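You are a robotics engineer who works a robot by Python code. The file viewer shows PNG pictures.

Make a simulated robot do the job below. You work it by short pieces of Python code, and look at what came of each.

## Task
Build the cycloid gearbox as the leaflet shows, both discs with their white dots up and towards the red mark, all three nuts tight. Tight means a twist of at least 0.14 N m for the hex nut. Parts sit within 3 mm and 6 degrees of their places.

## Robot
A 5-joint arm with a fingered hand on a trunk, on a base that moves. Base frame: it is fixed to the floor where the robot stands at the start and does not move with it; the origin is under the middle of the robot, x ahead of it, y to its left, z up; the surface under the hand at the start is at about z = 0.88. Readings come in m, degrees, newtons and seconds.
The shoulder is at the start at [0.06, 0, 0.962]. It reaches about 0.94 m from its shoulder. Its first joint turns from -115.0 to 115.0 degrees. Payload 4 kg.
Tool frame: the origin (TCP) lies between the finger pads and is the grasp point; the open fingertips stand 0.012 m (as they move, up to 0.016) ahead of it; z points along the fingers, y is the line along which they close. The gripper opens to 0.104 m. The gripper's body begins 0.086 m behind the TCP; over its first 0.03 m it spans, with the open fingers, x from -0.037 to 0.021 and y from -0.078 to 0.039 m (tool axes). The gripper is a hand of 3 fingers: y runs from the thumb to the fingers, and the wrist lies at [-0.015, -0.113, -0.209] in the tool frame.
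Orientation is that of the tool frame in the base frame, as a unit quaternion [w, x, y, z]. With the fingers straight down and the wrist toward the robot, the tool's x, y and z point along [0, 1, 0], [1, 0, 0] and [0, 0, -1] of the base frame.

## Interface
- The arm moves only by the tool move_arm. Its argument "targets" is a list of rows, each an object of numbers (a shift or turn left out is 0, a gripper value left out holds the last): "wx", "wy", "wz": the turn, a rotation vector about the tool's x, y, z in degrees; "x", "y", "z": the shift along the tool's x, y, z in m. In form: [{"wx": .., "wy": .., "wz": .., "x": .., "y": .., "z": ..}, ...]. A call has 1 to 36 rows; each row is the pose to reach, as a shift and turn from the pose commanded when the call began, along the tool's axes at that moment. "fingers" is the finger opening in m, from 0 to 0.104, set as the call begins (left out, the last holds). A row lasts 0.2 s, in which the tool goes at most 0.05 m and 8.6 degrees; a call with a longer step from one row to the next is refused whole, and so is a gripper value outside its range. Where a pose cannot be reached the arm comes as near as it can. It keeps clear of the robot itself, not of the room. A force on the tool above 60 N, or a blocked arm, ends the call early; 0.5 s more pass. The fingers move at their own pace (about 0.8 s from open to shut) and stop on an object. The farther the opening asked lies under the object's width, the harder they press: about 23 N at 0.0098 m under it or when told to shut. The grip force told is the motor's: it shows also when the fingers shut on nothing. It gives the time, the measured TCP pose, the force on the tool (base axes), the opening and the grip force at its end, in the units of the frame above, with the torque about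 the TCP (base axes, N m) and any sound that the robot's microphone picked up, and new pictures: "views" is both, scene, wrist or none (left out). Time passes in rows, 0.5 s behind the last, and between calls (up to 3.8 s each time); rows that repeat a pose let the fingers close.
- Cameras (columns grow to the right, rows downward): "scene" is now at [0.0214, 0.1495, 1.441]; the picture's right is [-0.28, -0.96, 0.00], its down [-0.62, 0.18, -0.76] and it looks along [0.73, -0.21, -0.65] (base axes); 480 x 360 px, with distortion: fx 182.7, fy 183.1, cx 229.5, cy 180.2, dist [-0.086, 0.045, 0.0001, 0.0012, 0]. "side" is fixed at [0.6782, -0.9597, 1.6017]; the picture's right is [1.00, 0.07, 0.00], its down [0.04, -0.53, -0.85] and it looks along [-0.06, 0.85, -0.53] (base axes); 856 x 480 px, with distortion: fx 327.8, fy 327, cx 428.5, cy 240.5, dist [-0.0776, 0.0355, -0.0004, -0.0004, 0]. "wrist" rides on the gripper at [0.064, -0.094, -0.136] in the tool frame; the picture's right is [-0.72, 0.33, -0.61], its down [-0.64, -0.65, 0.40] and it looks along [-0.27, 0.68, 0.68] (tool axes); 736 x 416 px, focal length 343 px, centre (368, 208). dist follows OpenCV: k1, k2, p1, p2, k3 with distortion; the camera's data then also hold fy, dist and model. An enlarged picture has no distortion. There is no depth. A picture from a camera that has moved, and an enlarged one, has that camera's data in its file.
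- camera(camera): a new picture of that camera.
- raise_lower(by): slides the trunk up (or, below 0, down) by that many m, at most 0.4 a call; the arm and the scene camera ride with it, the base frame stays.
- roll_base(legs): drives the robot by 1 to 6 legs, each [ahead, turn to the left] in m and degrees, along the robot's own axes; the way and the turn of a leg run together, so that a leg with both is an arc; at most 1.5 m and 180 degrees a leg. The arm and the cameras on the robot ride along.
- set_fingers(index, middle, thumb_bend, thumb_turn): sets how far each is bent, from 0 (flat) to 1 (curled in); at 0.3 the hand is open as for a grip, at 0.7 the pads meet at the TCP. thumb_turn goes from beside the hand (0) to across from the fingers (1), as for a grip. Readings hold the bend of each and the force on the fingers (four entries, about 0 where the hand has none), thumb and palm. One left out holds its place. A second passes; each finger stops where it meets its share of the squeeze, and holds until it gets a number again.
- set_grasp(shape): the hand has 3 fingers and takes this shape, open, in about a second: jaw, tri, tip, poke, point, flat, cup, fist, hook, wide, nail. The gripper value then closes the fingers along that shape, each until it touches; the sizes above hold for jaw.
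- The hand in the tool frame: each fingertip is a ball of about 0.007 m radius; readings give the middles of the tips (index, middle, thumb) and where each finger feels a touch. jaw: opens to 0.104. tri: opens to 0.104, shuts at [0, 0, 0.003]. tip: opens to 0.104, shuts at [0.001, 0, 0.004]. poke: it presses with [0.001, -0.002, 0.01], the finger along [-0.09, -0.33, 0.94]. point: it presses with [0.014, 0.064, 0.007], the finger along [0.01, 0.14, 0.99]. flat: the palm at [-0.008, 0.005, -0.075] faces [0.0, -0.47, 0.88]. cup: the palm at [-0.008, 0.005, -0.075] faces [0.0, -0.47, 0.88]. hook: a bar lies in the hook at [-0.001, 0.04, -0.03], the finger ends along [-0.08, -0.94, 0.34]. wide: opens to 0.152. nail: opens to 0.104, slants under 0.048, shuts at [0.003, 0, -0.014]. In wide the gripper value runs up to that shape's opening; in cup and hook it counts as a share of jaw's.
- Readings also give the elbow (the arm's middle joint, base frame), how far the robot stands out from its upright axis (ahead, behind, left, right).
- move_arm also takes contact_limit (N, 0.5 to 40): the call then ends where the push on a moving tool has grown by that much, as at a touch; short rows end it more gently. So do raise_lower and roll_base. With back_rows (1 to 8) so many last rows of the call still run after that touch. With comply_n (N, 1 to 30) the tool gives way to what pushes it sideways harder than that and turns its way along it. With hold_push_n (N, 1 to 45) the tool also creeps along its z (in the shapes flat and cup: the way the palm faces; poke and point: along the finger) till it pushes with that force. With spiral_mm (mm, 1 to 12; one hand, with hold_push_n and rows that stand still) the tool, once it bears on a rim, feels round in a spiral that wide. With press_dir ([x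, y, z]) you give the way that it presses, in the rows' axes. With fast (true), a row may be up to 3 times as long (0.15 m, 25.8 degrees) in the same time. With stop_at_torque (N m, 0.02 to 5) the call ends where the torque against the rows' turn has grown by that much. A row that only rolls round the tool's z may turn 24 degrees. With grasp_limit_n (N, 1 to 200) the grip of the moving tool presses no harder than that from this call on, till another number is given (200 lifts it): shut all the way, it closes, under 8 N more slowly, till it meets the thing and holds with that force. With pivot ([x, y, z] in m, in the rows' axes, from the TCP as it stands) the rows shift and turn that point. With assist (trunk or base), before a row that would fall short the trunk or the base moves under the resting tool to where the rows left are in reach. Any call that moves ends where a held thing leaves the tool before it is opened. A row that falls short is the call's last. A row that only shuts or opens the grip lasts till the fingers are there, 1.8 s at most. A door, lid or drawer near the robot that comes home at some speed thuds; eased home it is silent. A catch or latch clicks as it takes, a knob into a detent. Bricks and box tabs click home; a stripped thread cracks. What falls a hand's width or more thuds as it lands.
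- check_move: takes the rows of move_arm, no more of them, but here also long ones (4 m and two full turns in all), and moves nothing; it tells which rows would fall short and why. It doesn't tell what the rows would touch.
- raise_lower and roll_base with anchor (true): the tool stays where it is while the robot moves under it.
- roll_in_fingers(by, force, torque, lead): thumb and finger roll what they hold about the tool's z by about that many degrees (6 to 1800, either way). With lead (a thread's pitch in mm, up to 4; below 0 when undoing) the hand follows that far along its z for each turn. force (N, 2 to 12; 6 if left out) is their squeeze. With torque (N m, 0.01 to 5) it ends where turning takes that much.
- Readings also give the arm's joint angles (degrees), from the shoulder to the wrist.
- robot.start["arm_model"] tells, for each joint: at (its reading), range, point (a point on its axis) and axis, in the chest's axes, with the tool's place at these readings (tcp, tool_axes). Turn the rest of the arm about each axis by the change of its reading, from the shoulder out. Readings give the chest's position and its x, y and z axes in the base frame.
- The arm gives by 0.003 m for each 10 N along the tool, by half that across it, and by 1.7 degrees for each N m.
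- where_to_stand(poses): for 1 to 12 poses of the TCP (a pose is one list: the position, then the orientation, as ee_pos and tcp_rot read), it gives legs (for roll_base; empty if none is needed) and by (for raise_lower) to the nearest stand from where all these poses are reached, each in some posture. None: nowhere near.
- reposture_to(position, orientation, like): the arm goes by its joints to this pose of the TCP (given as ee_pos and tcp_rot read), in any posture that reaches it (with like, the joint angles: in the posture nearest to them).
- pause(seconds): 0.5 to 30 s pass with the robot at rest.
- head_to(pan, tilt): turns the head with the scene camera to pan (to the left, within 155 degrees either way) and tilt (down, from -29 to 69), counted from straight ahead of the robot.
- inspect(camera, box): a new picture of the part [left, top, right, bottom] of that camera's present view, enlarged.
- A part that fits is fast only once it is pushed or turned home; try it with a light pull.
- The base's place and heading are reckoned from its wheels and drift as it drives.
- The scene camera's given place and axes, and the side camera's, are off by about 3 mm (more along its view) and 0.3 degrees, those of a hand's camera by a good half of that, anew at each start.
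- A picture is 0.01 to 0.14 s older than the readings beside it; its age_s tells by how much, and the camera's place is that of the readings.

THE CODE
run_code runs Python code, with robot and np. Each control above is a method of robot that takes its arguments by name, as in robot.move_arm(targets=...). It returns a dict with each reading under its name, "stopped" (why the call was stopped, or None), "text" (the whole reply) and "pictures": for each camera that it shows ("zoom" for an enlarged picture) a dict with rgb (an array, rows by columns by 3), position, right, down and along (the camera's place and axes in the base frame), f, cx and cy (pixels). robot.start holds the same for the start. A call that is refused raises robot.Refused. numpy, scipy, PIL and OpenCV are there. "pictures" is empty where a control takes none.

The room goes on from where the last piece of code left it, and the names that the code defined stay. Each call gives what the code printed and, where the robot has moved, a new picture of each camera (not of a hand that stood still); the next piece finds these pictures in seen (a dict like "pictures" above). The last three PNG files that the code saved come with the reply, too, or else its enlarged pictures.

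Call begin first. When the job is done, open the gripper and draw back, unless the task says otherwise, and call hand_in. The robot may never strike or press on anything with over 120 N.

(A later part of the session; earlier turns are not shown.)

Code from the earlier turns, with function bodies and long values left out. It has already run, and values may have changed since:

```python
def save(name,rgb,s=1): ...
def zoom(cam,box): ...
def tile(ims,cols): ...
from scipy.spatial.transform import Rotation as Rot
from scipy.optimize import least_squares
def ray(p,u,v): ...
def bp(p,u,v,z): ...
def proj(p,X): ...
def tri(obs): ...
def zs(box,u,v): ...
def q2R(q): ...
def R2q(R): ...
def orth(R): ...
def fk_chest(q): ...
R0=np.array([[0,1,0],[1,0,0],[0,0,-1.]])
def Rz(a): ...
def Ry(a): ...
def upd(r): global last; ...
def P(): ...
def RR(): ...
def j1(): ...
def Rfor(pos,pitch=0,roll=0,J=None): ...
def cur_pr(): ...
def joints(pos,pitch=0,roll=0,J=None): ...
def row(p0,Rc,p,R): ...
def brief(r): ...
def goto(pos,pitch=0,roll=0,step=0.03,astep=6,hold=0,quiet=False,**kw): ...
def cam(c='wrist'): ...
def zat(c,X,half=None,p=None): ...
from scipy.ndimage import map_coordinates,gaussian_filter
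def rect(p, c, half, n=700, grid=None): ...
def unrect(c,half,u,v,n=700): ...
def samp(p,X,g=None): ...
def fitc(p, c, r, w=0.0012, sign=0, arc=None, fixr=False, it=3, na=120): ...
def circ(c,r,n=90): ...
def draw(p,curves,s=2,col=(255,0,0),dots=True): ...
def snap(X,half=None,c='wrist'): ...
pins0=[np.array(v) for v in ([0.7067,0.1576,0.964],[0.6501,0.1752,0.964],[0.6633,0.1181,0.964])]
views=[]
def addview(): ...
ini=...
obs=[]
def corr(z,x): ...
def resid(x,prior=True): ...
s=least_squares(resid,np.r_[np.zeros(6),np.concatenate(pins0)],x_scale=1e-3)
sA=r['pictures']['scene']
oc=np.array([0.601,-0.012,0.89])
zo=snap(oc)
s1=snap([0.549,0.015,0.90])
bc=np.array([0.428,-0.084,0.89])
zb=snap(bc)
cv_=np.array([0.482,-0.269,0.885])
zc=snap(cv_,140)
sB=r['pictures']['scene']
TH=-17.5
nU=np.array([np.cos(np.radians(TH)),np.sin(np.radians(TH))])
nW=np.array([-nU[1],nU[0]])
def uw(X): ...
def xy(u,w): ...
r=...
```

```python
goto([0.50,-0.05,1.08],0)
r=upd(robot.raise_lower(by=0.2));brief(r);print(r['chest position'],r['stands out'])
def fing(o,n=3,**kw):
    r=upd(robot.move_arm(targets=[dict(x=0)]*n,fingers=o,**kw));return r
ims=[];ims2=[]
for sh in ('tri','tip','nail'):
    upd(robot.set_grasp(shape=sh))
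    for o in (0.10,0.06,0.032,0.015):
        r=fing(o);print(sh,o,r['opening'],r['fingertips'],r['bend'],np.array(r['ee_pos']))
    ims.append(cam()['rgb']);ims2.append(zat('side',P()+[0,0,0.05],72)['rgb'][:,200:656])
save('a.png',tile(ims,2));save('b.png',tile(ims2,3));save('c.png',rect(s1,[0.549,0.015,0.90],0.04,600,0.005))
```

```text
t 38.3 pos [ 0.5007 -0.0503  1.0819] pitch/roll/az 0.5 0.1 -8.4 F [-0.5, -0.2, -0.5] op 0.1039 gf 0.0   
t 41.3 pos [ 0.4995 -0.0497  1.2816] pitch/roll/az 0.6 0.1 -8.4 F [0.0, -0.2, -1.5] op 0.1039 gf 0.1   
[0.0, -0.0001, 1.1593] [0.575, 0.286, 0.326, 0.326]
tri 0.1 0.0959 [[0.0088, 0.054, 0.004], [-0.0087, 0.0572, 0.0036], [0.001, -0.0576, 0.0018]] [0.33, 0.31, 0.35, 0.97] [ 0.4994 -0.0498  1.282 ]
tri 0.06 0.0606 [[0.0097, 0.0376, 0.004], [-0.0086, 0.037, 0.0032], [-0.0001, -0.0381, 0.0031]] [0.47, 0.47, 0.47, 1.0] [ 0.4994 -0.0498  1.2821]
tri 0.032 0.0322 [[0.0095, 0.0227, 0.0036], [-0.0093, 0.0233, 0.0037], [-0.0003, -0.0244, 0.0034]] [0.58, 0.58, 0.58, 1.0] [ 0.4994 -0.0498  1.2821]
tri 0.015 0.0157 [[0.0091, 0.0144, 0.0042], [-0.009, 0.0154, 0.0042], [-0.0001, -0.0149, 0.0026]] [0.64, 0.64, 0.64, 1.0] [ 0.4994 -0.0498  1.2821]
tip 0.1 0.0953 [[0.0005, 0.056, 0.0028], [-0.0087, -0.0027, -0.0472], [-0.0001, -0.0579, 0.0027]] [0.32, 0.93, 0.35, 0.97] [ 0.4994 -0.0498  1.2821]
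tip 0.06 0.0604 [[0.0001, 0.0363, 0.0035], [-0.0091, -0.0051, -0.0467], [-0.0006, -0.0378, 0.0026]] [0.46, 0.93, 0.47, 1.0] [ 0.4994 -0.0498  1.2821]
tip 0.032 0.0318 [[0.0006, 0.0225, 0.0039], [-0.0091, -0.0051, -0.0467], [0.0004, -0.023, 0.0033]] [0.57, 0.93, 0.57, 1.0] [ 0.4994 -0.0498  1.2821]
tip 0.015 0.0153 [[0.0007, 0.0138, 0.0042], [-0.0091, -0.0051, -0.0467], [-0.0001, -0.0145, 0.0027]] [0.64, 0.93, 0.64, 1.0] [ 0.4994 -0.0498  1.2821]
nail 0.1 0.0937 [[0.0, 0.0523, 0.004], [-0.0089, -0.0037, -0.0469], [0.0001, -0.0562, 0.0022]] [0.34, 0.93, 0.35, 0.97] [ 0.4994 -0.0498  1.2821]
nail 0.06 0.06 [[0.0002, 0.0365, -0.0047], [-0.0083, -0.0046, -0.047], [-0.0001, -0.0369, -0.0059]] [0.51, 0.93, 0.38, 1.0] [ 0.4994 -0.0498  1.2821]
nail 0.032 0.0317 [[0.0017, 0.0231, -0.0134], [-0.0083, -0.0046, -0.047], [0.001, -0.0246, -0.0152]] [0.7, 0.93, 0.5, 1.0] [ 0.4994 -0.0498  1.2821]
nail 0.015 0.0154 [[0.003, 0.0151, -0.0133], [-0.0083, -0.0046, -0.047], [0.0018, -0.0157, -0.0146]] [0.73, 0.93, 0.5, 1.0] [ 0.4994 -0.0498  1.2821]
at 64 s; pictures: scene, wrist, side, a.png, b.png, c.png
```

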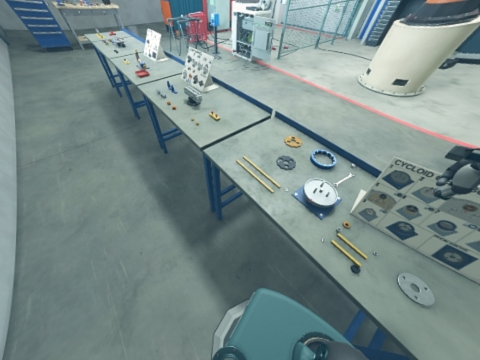

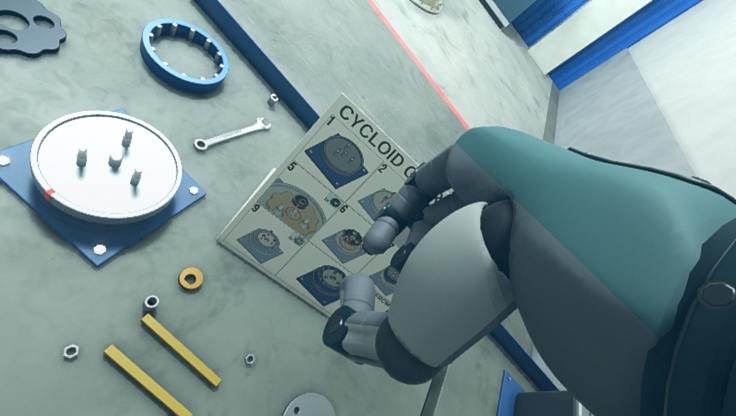

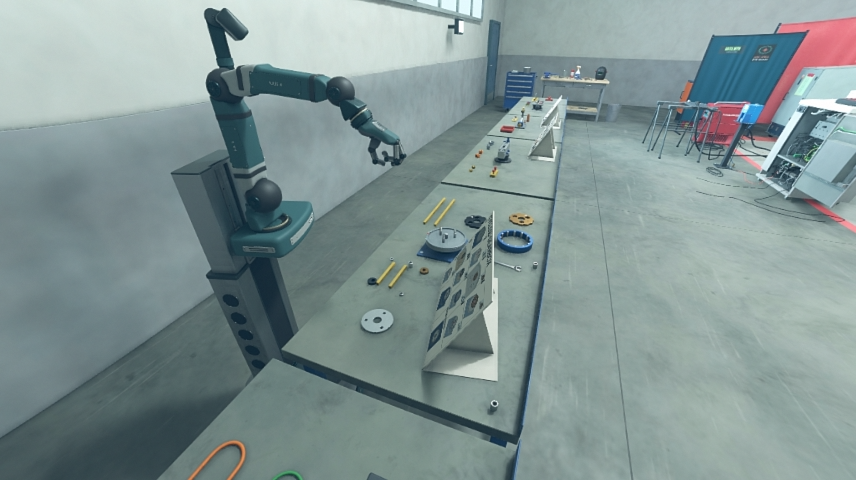

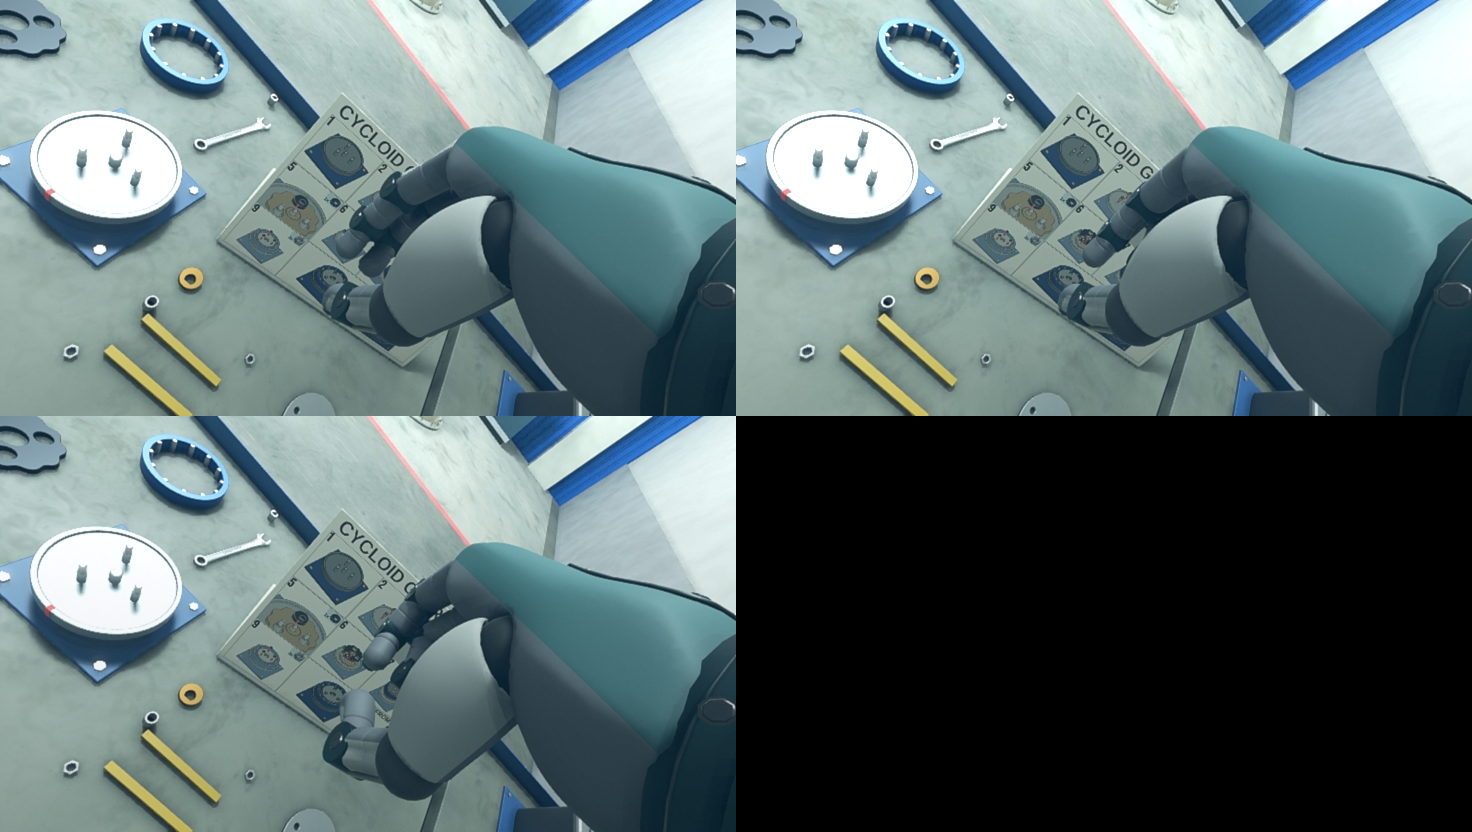

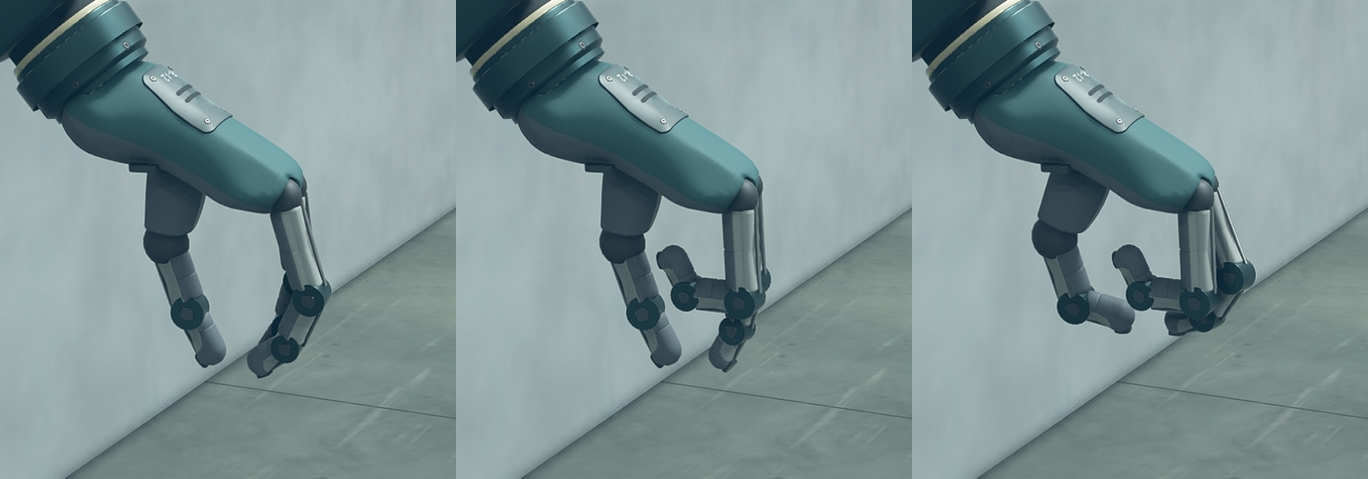

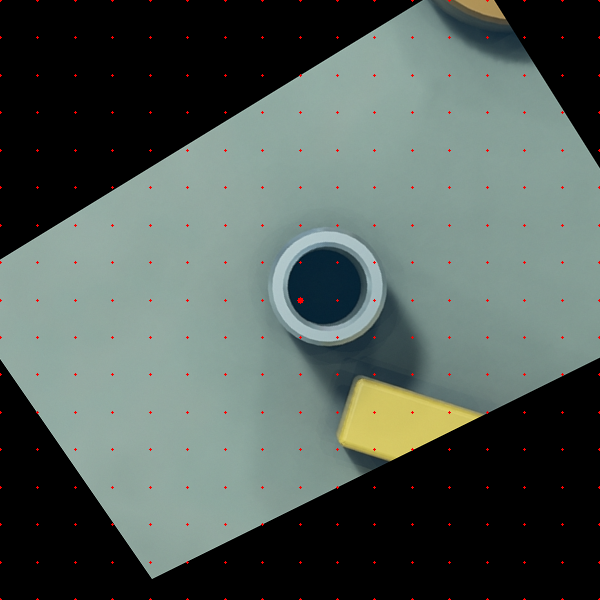

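```python
upd(robot.set_grasp(shape='tri'))
from scipy.signal import fftconvolve
def findc(p,c,r,R=0.006,sign=1,res=0.0001,arc=None):
    # coarse search for a circle of radius r within R of c
    half=R+r+0.001;n=int(2*half/res)|1
    im=gaussian_filter(rect(p,c,half,n).astype(float),(1.5,1.5,0));res=2*half/(n-1)
    m=int((r+0.0005)/res)+2;yy,xx=np.mgrid[-m:m+1,-m:m+1];d=np.hypot(xx,yy)+1e-9
    ring=np.exp(-((d*res-r)/(1.5*res))**2)
    if arc is not None:
        ang=np.degrees(np.arctan2(-xx,-yy));msk=np.zeros_like(ring,bool)
        for a,b in arc: msk|=((ang-a)%360)<=(b-a)
        ring=ring*msk
    g=im.mean(2);gy,gx=np.gradient(g);mag=np.hypot(gx,gy);k=1/(mag+1.0)
    gx*=k;gy*=k
    if sign!=0:
        sc=-sign*(fftconvolve(gx,(ring*xx/d)[::-1,::-1],'same')+fftconvolve(gy,(ring*yy/d)[::-1,::-1],'same'))
    else:
        sc=fftconvolve(gx*gx-gy*gy,(ring*(xx*xx-yy*yy)/d/d)[::-1,::-1],'same')+fftconvolve(2*gx*gy,(ring*2*xx*yy/d/d)[::-1,::-1],'same')
    Y,X=np.mgrid[:n,:n];sc[np.hypot(X-n//2,Y-n//2)*res>R]=-1e9
    v,u=np.unravel_index(sc.argmax(),sc.shape)
    return unrect(c,half,u,v,n),sc.max()/ring.sum()
G=np.array([0.6763,0.1482,0.9668,12.3])  # x,y of the axis, z of stud tops, angle of stud 0
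def studs(G,dz=0): return [np.array([G[0]+0.034*np.cos(np.radians(G[3]+120*k)),G[1]+0.034*np.sin(np.radians(G[3]+120*k)),G[2]+dz]) for k in range(3)]
def solveG(ob,G0,pz=1.0):
    def f(x):
        s=studs(x);o=[]
        for k,z,uv in ob:
            d=(s[k]-z['position'])@z['along'];o+=list((proj(z,s[k])[0]-uv)*d/z['f']*1e3/0.04)
        return o+[(x[2]-G0[2])*1e3/pz,(x[3]-G0[3])/2]
    s=least_squares(f,G0,x_scale=[1e-3,1e-3,1e-3,1]);return s.x,np.abs(s.fun[:-2]).max()*0.04
def locG(G0,ks=(0,1,2),R=0.006,show=None,pz=1.0):
    p=cam();ob=[];ims=[]
    for k in ks:
        x=studs(G0)[k];z=zat('wrist',x,None,p);c,sc=findc(z,x,0.003,R);c,r_,q_=fitc(z,c,0.003,0.0004,1)
        if q_>0.5 and abs(r_-0.003)<0.00015: ob.append((k,z,proj(z,c)[0]))
        else: print('stud',k,'poor',q_,r_)
        ims.append(draw(z,[circ(c,r_,30)],1))
    if show: save(show,tile(ims,2))
    return solveG(ob,G0,pz)
MV=[]
for pos,pi in [([0.69,0.10,1.05],-22),([0.63,0.10,1.03],0),([0.62,0.10,1.02],16)]:
    goto(pos,pi,hold=2);g,e=locG(G);print(g,e)
    p=cam();MV.append(dict(g=g,full=p,mid=zat('wrist',[g[0],g[1],0.945],110,p),big=zat('wrist',[g[0],g[1],0.93],250,p),sh=zat('wrist',[g[0],g[1],0.945],None,p)))
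save('a.png',MV[2]['mid']['rgb'],2);save('b.png',MV[1]['big']['rgb'],2)
```

```text
t 69.1 pos [0.6931 0.1018 1.0492] pitch/roll/az -22.1 0.6 7.8 F [0.26, 0.08, 0.15] op 0.0954 gf 0.0   
[ 0.6768  0.1476  0.9655 12.3289] 0.04207746401448834
t 71.5 pos [0.6285 0.0993 1.0298] pitch/roll/az 0.2 -0.2 8.5 F [-0.51, -0.08, 0.26] op 0.0954 gf 0.0   
[ 0.6769  0.1472  0.9669 12.3364] 0.09098302723862187
t 73.8 pos [0.6195 0.1    1.0197] pitch/roll/az 15.7 0.3 8.6 F [0.17, -0.38, 0.95] op 0.0954 gf 0.1   
[ 0.6773  0.1468  0.9675 12.3908] 0.10480975095789757
at 75 s; pictures: scene, wrist, side, a.png, b.png
```

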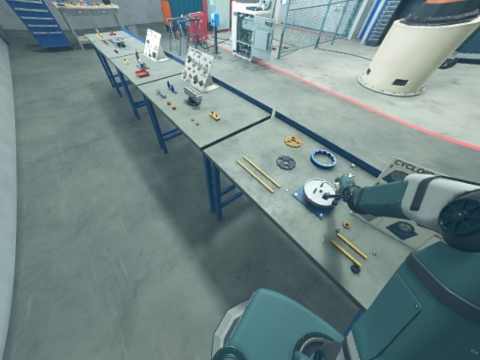

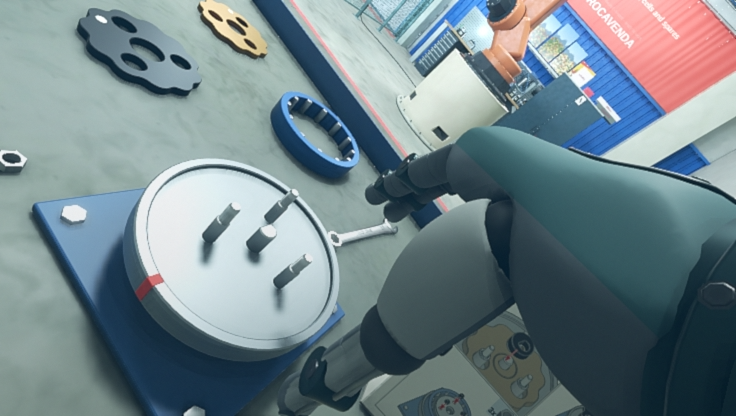

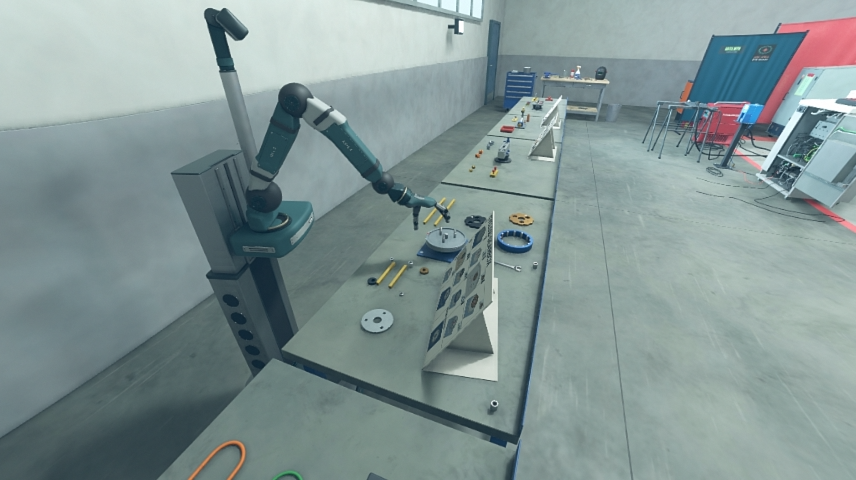

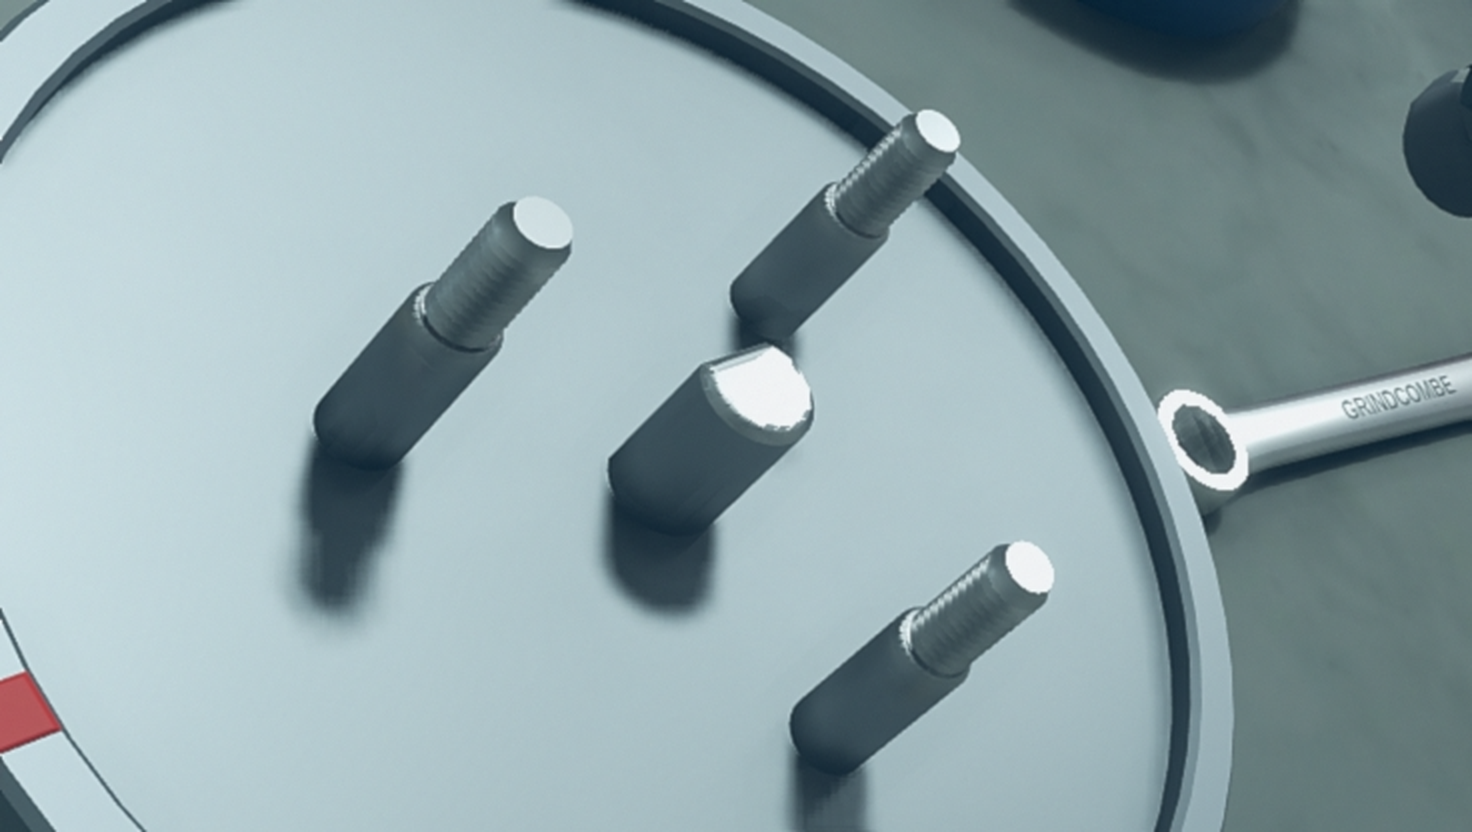

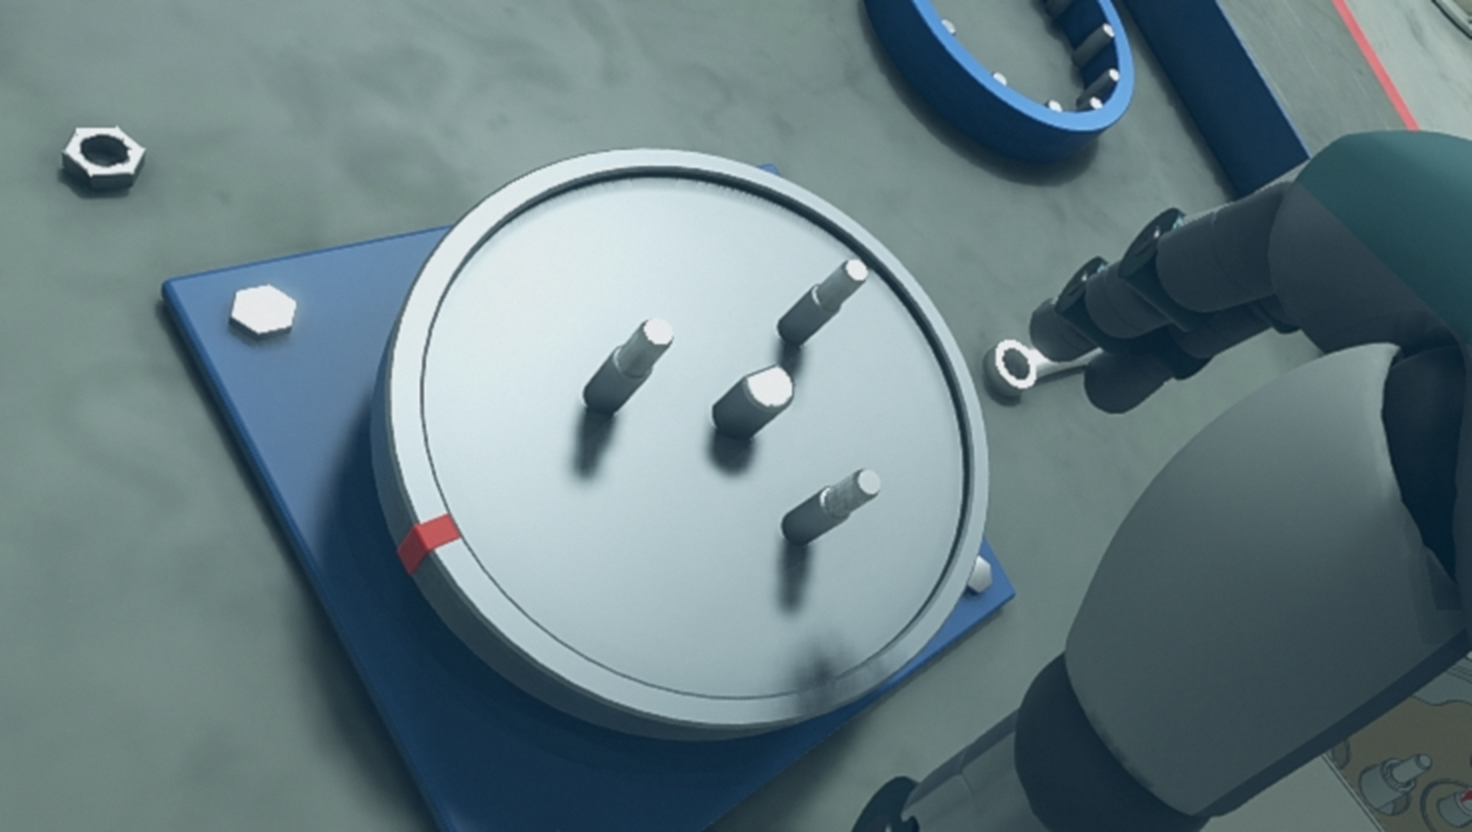

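```python
def fitrz(p,cxy,pts,r0,z0):
    def f(x): return [ (np.linalg.norm(bp(p,u,v,x[1])[:2]-cxy[:2])-x[0])*1e3 for u,v in pts]
    s=least_squares(f,[r0,z0],x_scale=1e-3);return s.x,np.abs(s.fun).max()
m=MV[2];g=m['g'];p=m['mid'];st=studs(g)
h=lambda L:[(u/2,v/2) for u,v in L]
for nm,c,L,r0 in [('stud1 foot',st[1],[(314,425),(325,449),(348,464),(375,469),(398,463)],.0047),('stud2 foot',st[2],[(790,727),(797,752),(815,769),(838,775),(853,769)],.0047),('stud0 foot',st[0],[(730,297),(738,319),(756,334),(778,339)],.0047),
  ('stud1 shoulder',st[1],[(415,300),(424,325),(445,343),(472,350),(497,344)],.0045),('shaft foot',g,[(608,468),(615,497),(640,523),(672,534),(705,528)],.007),('shaft top',g,[(716,375),(728,408),(760,429),(790,429),(810,405),(800,368)],.006),
  ('rim out',g,[(742,0),(850,65),(1000,185),(1100,320),(1200,520),(1233,700),(1222,810),(0,42),(45,0)],.08),('rim in',g,[(655,0),(800,75),(940,180),(1060,320),(1150,500),(1188,700),(1182,810),(0,612),(65,735),(140,830),(0,138),(140,5)],.073),
  ('floor edge',g,[(560,0),(700,48),(850,135),(1000,280),(1100,440),(1160,600),(1168,760),(30,115),(100,52),(190,8)],.073)]:
    x,e=fitrz(p,c,h(L),r0,0.94);print(nm,'r %.2f dz %.2f'%(x[0]*1e3,(x[1]-g[2])*1e3),round(e,2))
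save('a.png',np.hstack([rect(m['sh'],[m['g'][0],m['g'][1],m['g'][2]-0.0175],0.01,480,0.005) for m in MV]))
save('b.png',rect(MV[0]['big'],[MV[0]['g'][0],MV[0]['g'][1],MV[0]['g'][2]-0.034],0.09,900,0.01))
```

```text
stud1 foot r 4.88 dz -37.30 0.14
stud2 foot r 4.56 dz -38.06 0.05
stud0 foot r 25.28 dz -62.79 1.38
stud1 shoulder r 17.32 dz -36.35 2.9
shaft foot r 6.68 dz -37.43 0.25
shaft top r 5.97 dz -16.66 0.33
rim out r 78.60 dz -31.72 1.32
rim in r 73.18 dz -33.76 1.24
floor edge r 73.18 dz -38.03 0.93
at 75 s; pictures: a.png, b.png
```

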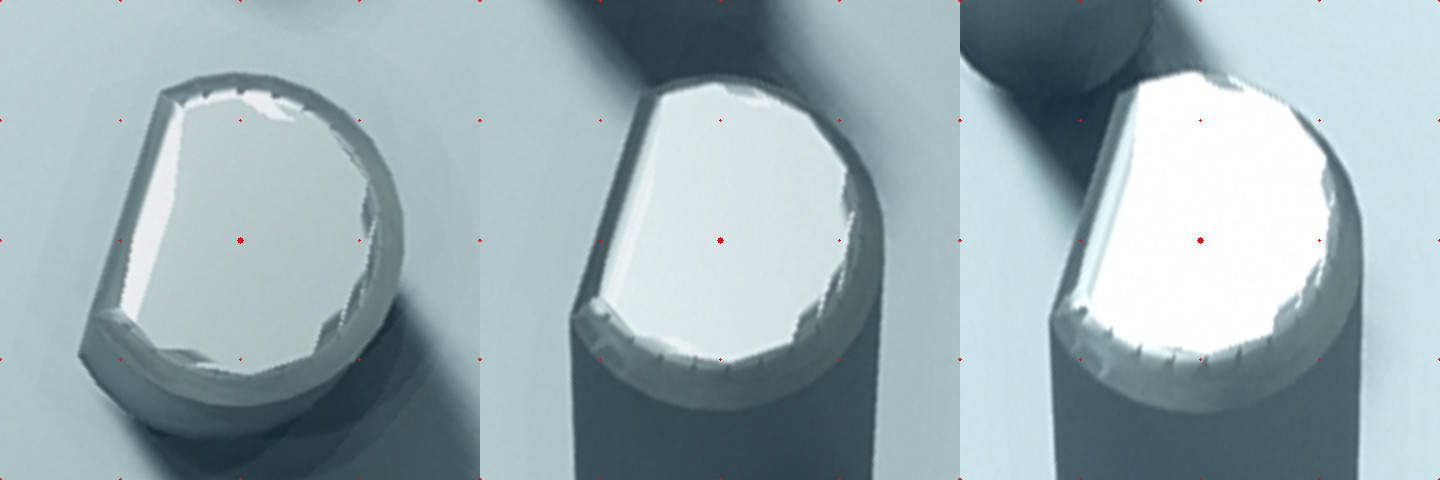

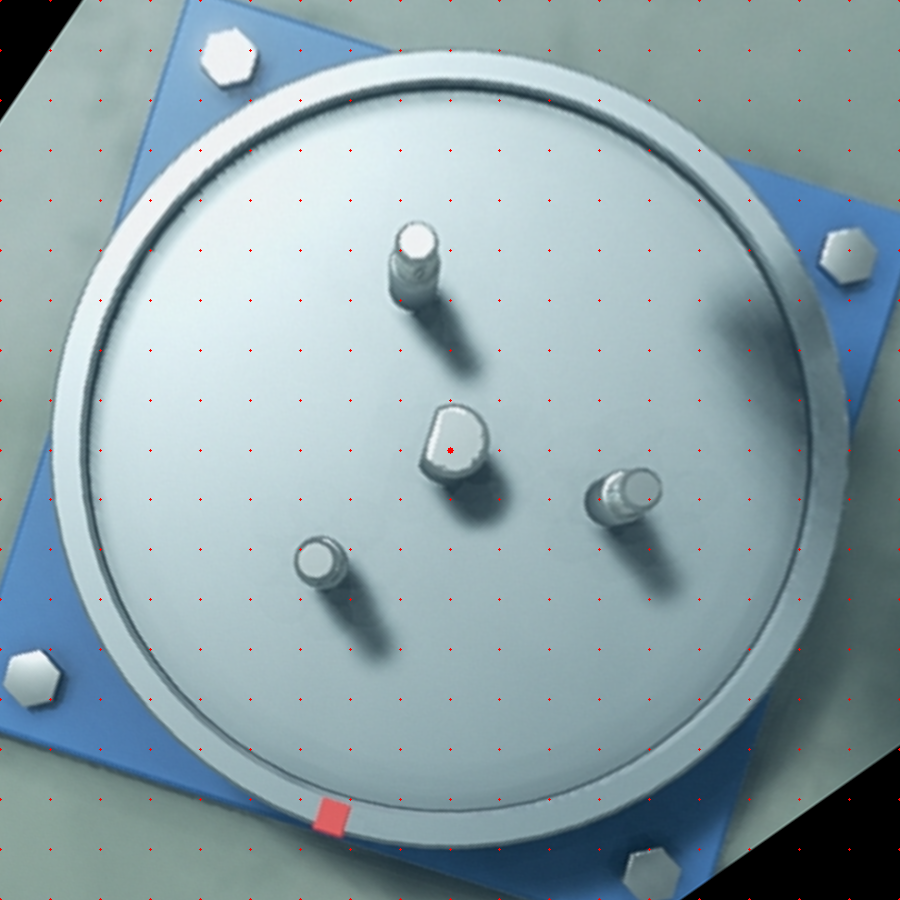

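```python
goto([0.50,0.14,1.00],0,fingers=0.03)
goto([0.50,0.14,0.905],0,hold=2)
r=goto([0.50,0.14,0.880],0,step=0.002,contact_limit=2.0);print(r['text'])
r=upd(robot.pause(seconds=1));brief(r)
goto([0.50,0.14,0.95],0)
goto([0.549,0.012,0.95],0,hold=2)
zs1=snap([0.551,0.011,0.895]);save('a.png',zs1['rgb'],2)
```

```text
t 78.3 pos [0.4982 0.1402 1.0024] pitch/roll/az 0.3 -0.2 15.9 F [0.2, 0.3, -0.6] op 0.03 gf 0.0   
t 79.7 pos [0.501  0.1391 0.9039] pitch/roll/az 0.3 -0.3 15.7 F [0.22, 0.06, -0.34] op 0.0283 gf 0.1   
t 81.9 pos [0.5009 0.1394 0.893 ] pitch/roll/az -0.2 -0.2 15.7 F [0.2, 0.4, 0.7] op 0.0298 gf 0.1 STOP: stopped in row 8: the force on the tool changed by as much as was asked; the commanded pose now lies on the row's line, as far along as the tool got 
clock: 81.9
ee_pos: [0.5009, 0.1394, 0.893]
tcp_rot: [0.0, 0.603, 0.798, -0.002]
wrist_force: [0.2, 0.4, 0.7]
torque: [0.01, 0.01, -0.01]
opening: 0.0298
grasp_force: 0.1
shape: tri
bend: [0.58, 0.58, 0.59, 1.0]
finger forces: [0.0, 0.2, 0.0, 0.0, 0.5, 0.0]
fingertips: [[0.0078, 0.0224, 0.0042], [-0.0088, 0.0225, 0.0039], [0.0002, -0.0232, 0.0024]]
touch: [-, -, [0.0042, -0.0264, 0.0122]]
joint angles: [-15.7, 31.4, 0.0, 131.3, 0.0, -19.5, -0.2]
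elbow: [0.2622, 0.0558, 1.4306]
joints allow a turn about the tool's z of: [0.0, 0.0]
trunk travel left (down, up): [-0.672, 0.318]
robot x, y, heading: [-0.0001, -0.0043, -0.2]
stands out: [0.563, 0.286, 0.326, 0.326]
chest position: [0.0, -0.0001, 1.1594]
chest axes: [[1.0, 0.0, 0.0], [0.0, 1.0, -0.0001], [0.0, 0.0001, 1.0]]
head pan, tilt: [34.9, 50.1]
stopped in row 8: the force on the tool changed by as much as was asked; the commanded pose now lies on the row's line, as far along as the tool got
t 82.9 pos [0.4999 0.1386 0.8934] pitch/roll/az -0.2 -0.2 15.7 F [0.2, -0.1, 0.62] op 0.0298 gf 0.1   
t 83.7 pos [0.4981 0.1399 0.9498] pitch/roll/az -0.2 0.6 15.9 F [0.1, 0.0, 0.2] op 0.0298 gf 0.2   
t 85.4 pos [0.5522 0.0132 0.9488] pitch/roll/az -0.2 -0.0 -0.2 F [-0.01, -0.3, -0.29] op 0.0298 gf 0.0
at 85 s; pictures: scene, wrist, side, a.png
```

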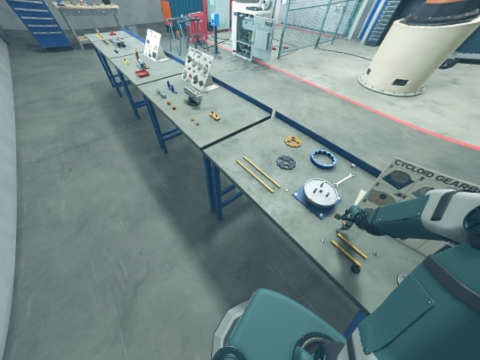

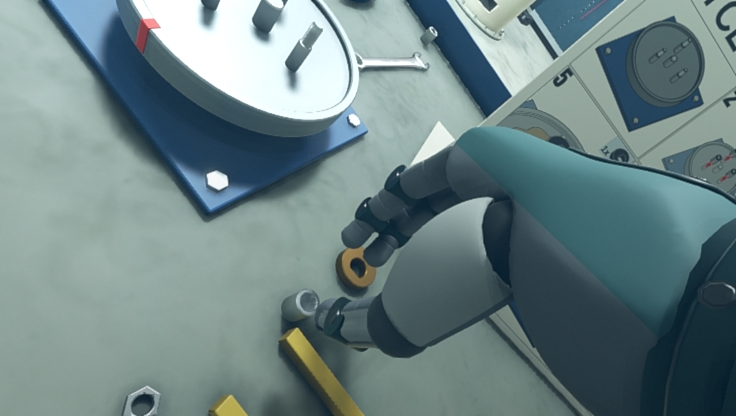

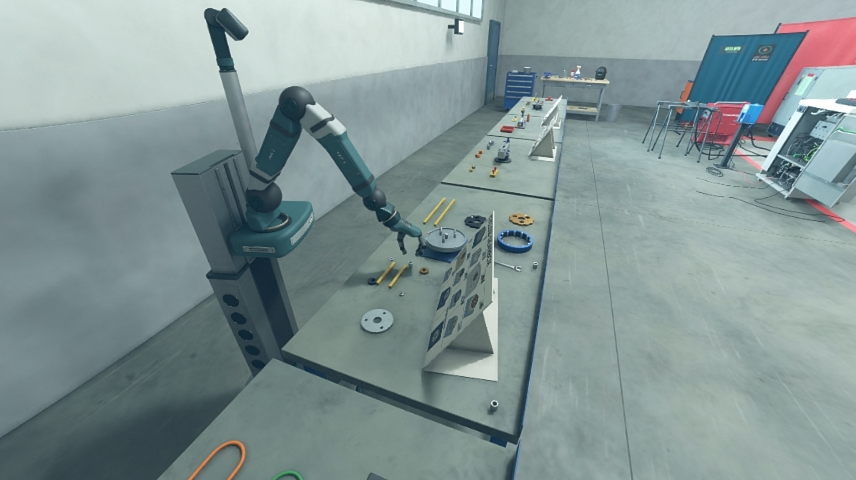

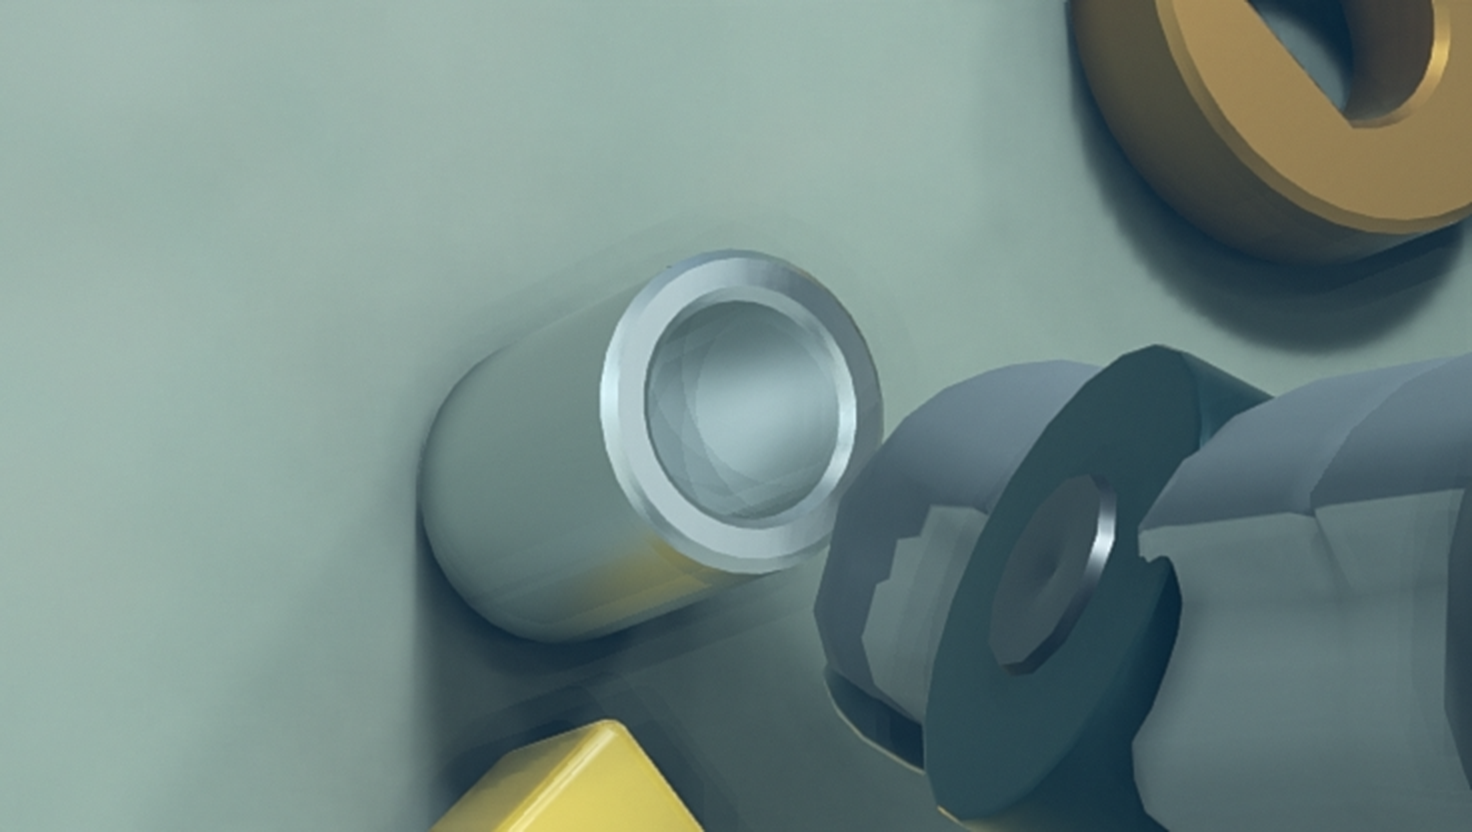

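```python
ZT=0.881
CMD=[P(),Rfor(P(),0,0)[0],0.0,0.0]
def sync(gain=1.0):
    pi,ro,az=cur_pr()
    CMD[0]=CMD[0]+gain*(P()-CMD[0]);CMD[2]+=gain*(pi-CMD[2]);CMD[3]+=gain*(ro-CMD[3]);CMD[1]=Rfor(CMD[0],CMD[2],CMD[3])[0]
def goto(pos,pitch=0,roll=0,step=0.03,astep=6,hold=0,quiet=False,gain=None,**kw):
    pos=np.array(pos,float);dist=np.linalg.norm(pos-CMD[0])
    while True:
        p0,Rc,pi0,ro0=CMD;R1,az1=Rfor(pos,pitch,roll);az0=Rfor(p0,pi0,ro0)[1]
        ang=abs(pitch-pi0)+abs(roll-ro0)+abs((az1-az0+180)%360-180)
        n=int(max(1,np.ceil(np.linalg.norm(pos-p0)/step-1e-6),np.ceil(ang/astep)))
        rows=[];ps=[]
        for k in range(1,n+1):
            s=k/n;p=p0+s*(pos-p0);a,b=pi0+s*(pitch-pi0),ro0+s*(roll-ro0);R,_=Rfor(p,a,b);rows.append(row(p0,Rc,p,R));ps.append([p,R,a,b])
        rows+=[rows[-1]]*hold;ps+=[ps[-1]]*hold
        more=len(rows)>36
        r=upd(robot.move_arm(targets=rows[:36],**kw))
        if r['stopped']:
            d=pos-p0;L=np.linalg.norm(d)
            if 'on the row' in r['stopped'] and L>1e-5:
                s=float(np.clip((P()-p0)@d/L/L,0,1));p=p0+s*d;a,b=pi0+s*(pitch-pi0),ro0+s*(roll-ro0);CMD[:]=[p,Rfor(p,a,b)[0],a,b]
            else: sync()
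            break
        CMD[:]=ps[:36][-1]
        if not more: break
    if not r['stopped']:
        if 'hold_push_n' in kw or 'comply_n' in kw: sync()
        else: sync((0.3 if dist>0.03 else 0) if gain is None else gain)
    if not quiet: brief(r)
    return r
def rel(dx=0,dy=0,dz=0,**kw):
    kw.setdefault('pitch',round(CMD[2]) if abs(CMD[2]-round(CMD[2]))<0.5 and False else CMD[2]);kw.setdefault('roll',CMD[3])
    return goto(CMD[0]+[dx,dy,dz],**kw)
c,sc=findc(zs1,[0.551,0.011,0.901],0.0052,0.005,-1);c,r_,q_=fitc(zs1,c,0.0052,0.0006,-1);print(c,r_,q_)
c2,r2,q2=fitc(zs1,c,0.008,0.0006,1);print(c2,r2,q2)
cb,rb,qb=fitc(zs1,[c[0],c[1],ZT+0.0006],0.008,0.002,0,arc=[(80,220)],fixr=True);print(cb,rb,qb)
c3,sc=findc(s1,[0.551,0.011,0.901],0.0052,0.005,-1);print(fitc(s1,c3,0.0052,0.0006,-1))
save('a.png',draw(zs1,[circ(c,r_),circ(c2,r2),circ(cb,rb)]))
```

```text
[0.5484 0.0129 0.901 ] 0.005462783043146639 0.7166666666666667
[0.5483 0.0129 0.901 ] 0.007761522630308656 0.5
[0.5485 0.013  0.8816] 0.008 0.7659574468085106
(array([0.5508, 0.0114, 0.901 ]), np.float64(0.005293041924305658), 1.0)
at 85 s; pictures: a.png
```

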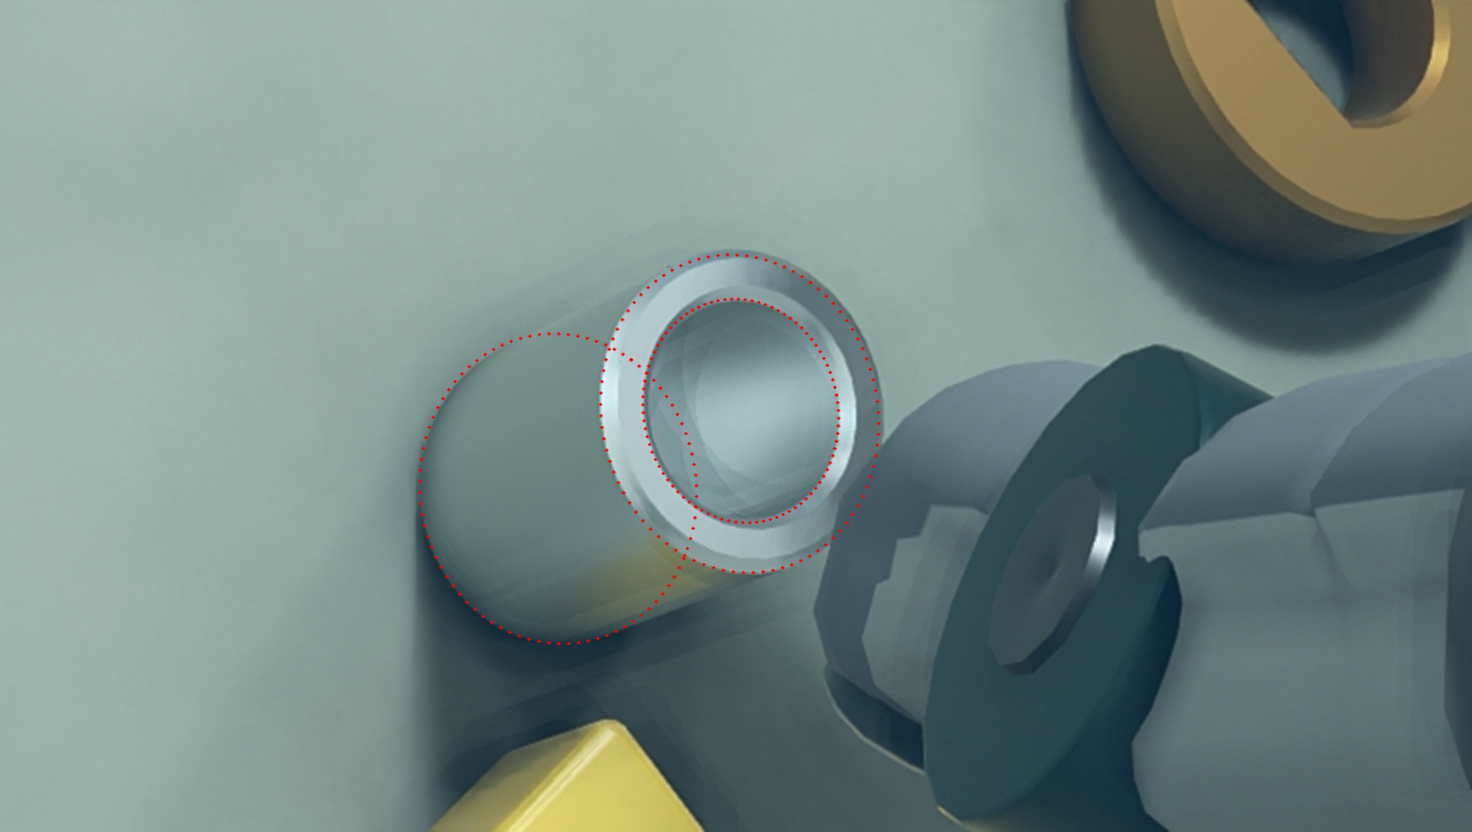

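```python
goto([0.55,0.06,1.02],0)
goto([0.64,0.11,1.02],0,hold=2)
log=[]
def camtool(p):
    Rc=np.stack([p['right'],p['down'],p['along']],1);return np.array(p['position']),Rc
for d in [(0,0,0),(0.002,0,0),(0.002,0,0),(-0.002,0,0),(0,0.002,0),(0,0.001,0),(0,-0.001,0),(0,0,-0.005),(0,0,-0.005),(0.0005,0,0),(0.0005,0,0),(0,0,0.01),(0.01,0,0),(0,0.01,0),(-0.013,-0.012,0)]:
    rel(*d,quiet=True,hold=2);g,e=locG(G,pz=5);p=cam()
    log.append((CMD[0].copy(),CMD[1].copy(),P(),RR(),*camtool(p),g))
    print(d,'ee-cmd',((P()-CMD[0])*1e3).round(1),'cam-cmd',((p['position']-CMD[0]-CMD[1]@[0.064,-0.094,-0.136])*1e3).round(1),'vis-cmd',((p['position']-g[:3]+G[:3]-CMD[0]-CMD[1]@[0.064,-0.094,-0.136])*1e3).round(2),'g',g,round(e,2))
```

```text
t 86.5 pos [0.5504 0.0594 1.0185] pitch/roll/az 0.1 -0.2 5.2 F [-0.4, -0.2, 0.2] op 0.0298 gf 0.0   
t 87.9 pos [0.641  0.1089 1.019 ] pitch/roll/az 0.1 0.1 9.2 F [0.22, -0.28, 0.2] op 0.0298 gf 0.1   
(0, 0, 0) ee-cmd [ 0.7 -0.7 -1. ] cam-cmd [-0.5  0.4 -2.3] vis-cmd [-0.37  0.69 -1.58] g [ 0.6762  0.1479  0.9661 12.2882] 0.06
(0.002, 0, 0) ee-cmd [ 1.6 -0.4 -0.2] cam-cmd [ 0.9 -0.6 -1.1] vis-cmd [-0.23  0.96 -1.01] g [ 0.6774  0.1467  0.9667 12.3744] 0.07
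(0.002, 0, 0) ee-cmd [-0.1  0.1 -0.9] cam-cmd [ 0.3 -0.7 -1.6] vis-cmd [-0.93  0.22 -1.38] g [ 0.6776  0.1473  0.9666 12.4426] 0.09
(-0.002, 0, 0) ee-cmd [-0.1  0.5 -0.7] cam-cmd [ 0.7 -0.8 -1.8] vis-cmd [-0.06  0.84 -1.18] g [ 0.677   0.1466  0.9662 12.3074] 0.07
(0, 0.002, 0) ee-cmd [-0.1  0.4  0.1] cam-cmd [-1.2 -0.5 -0.7] vis-cmd [-1.15  0.65 -1.68] g [ 0.6763  0.147   0.9678 12.2974] 0.08
(0, 0.001, 0) ee-cmd [0.4 0.8 0. ] cam-cmd [-0.7  1.4 -1.3] vis-cmd [-0.83  1.09 -0.78] g [ 0.6765  0.1485  0.9663 12.4206] 0.08
(0, -0.001, 0) ee-cmd [-0.7  0.  -0.9] cam-cmd [-1.3 -0.9 -1. ] vis-cmd [-1.32  0.94 -1.1 ] g [ 0.6763  0.1463  0.9669 12.3384] 0.09
(0, 0, -0.005) ee-cmd [ 0.   0.6 -0.8] cam-cmd [-0.2  0.5 -1.8] vis-cmd [-1.21  1.05 -1.48] g [ 0.6773  0.1476  0.9665 12.3345] 0.09
(0, 0, -0.005) ee-cmd [ 0.4 -0.7  0.7] cam-cmd [ 0.1 -1.2 -1.1] vis-cmd [-0.64  0.58 -0.54] g [ 0.6771  0.1464  0.9663 12.3671] 0.1
(0.0005, 0, 0) ee-cmd [-0.1 -0.7  0.6] cam-cmd [-0.3 -1.2 -1.1] vis-cmd [-1.08  0.59 -0.51] g [ 0.6771  0.1464  0.9662 12.3606] 0.1
(0.0005, 0, 0) ee-cmd [ 0.  -0.3  0.7] cam-cmd [ 0.8  0.5 -0.9] vis-cmd [-0.56  1.33 -0.31] g [ 0.6777  0.1474  0.9662 12.3602] 0.08
(0, 0, 0.01) ee-cmd [ 1.2 -0.7 -0.6] cam-cmd [ 1.7  0.  -1.3] vis-cmd [-0.17  1.03 -0.7 ] g [ 0.6782  0.1472  0.9662 12.308 ] 0.09
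(0.01, 0, 0) ee-cmd [-0.3  0.  -0.6] cam-cmd [-0.4 -0.3 -1.4] vis-cmd [-1.14  0.6  -0.6 ] g [ 0.677   0.1473  0.966  12.3117] 0.06
(0, 0.01, 0) ee-cmd [-0.1 -1.1  1.6] cam-cmd [-0.9 -0.5  0.5] vis-cmd [-0.98  0.56  0.13] g [ 0.6764  0.1472  0.9672 12.3573] 0.07
(-0.013, -0.012, 0) ee-cmd [1.9 0.1 1.7] cam-cmd [ 0.7  0.2 -0.6] vis-cmd [0.21 1.14 0.02] g [ 0.6768  0.1472  0.9662 12.3549] 0.07
at 99 s; pictures: scene, wrist, side, 285_zoom.png, 286_zoom.png, 287_zoom.png
```

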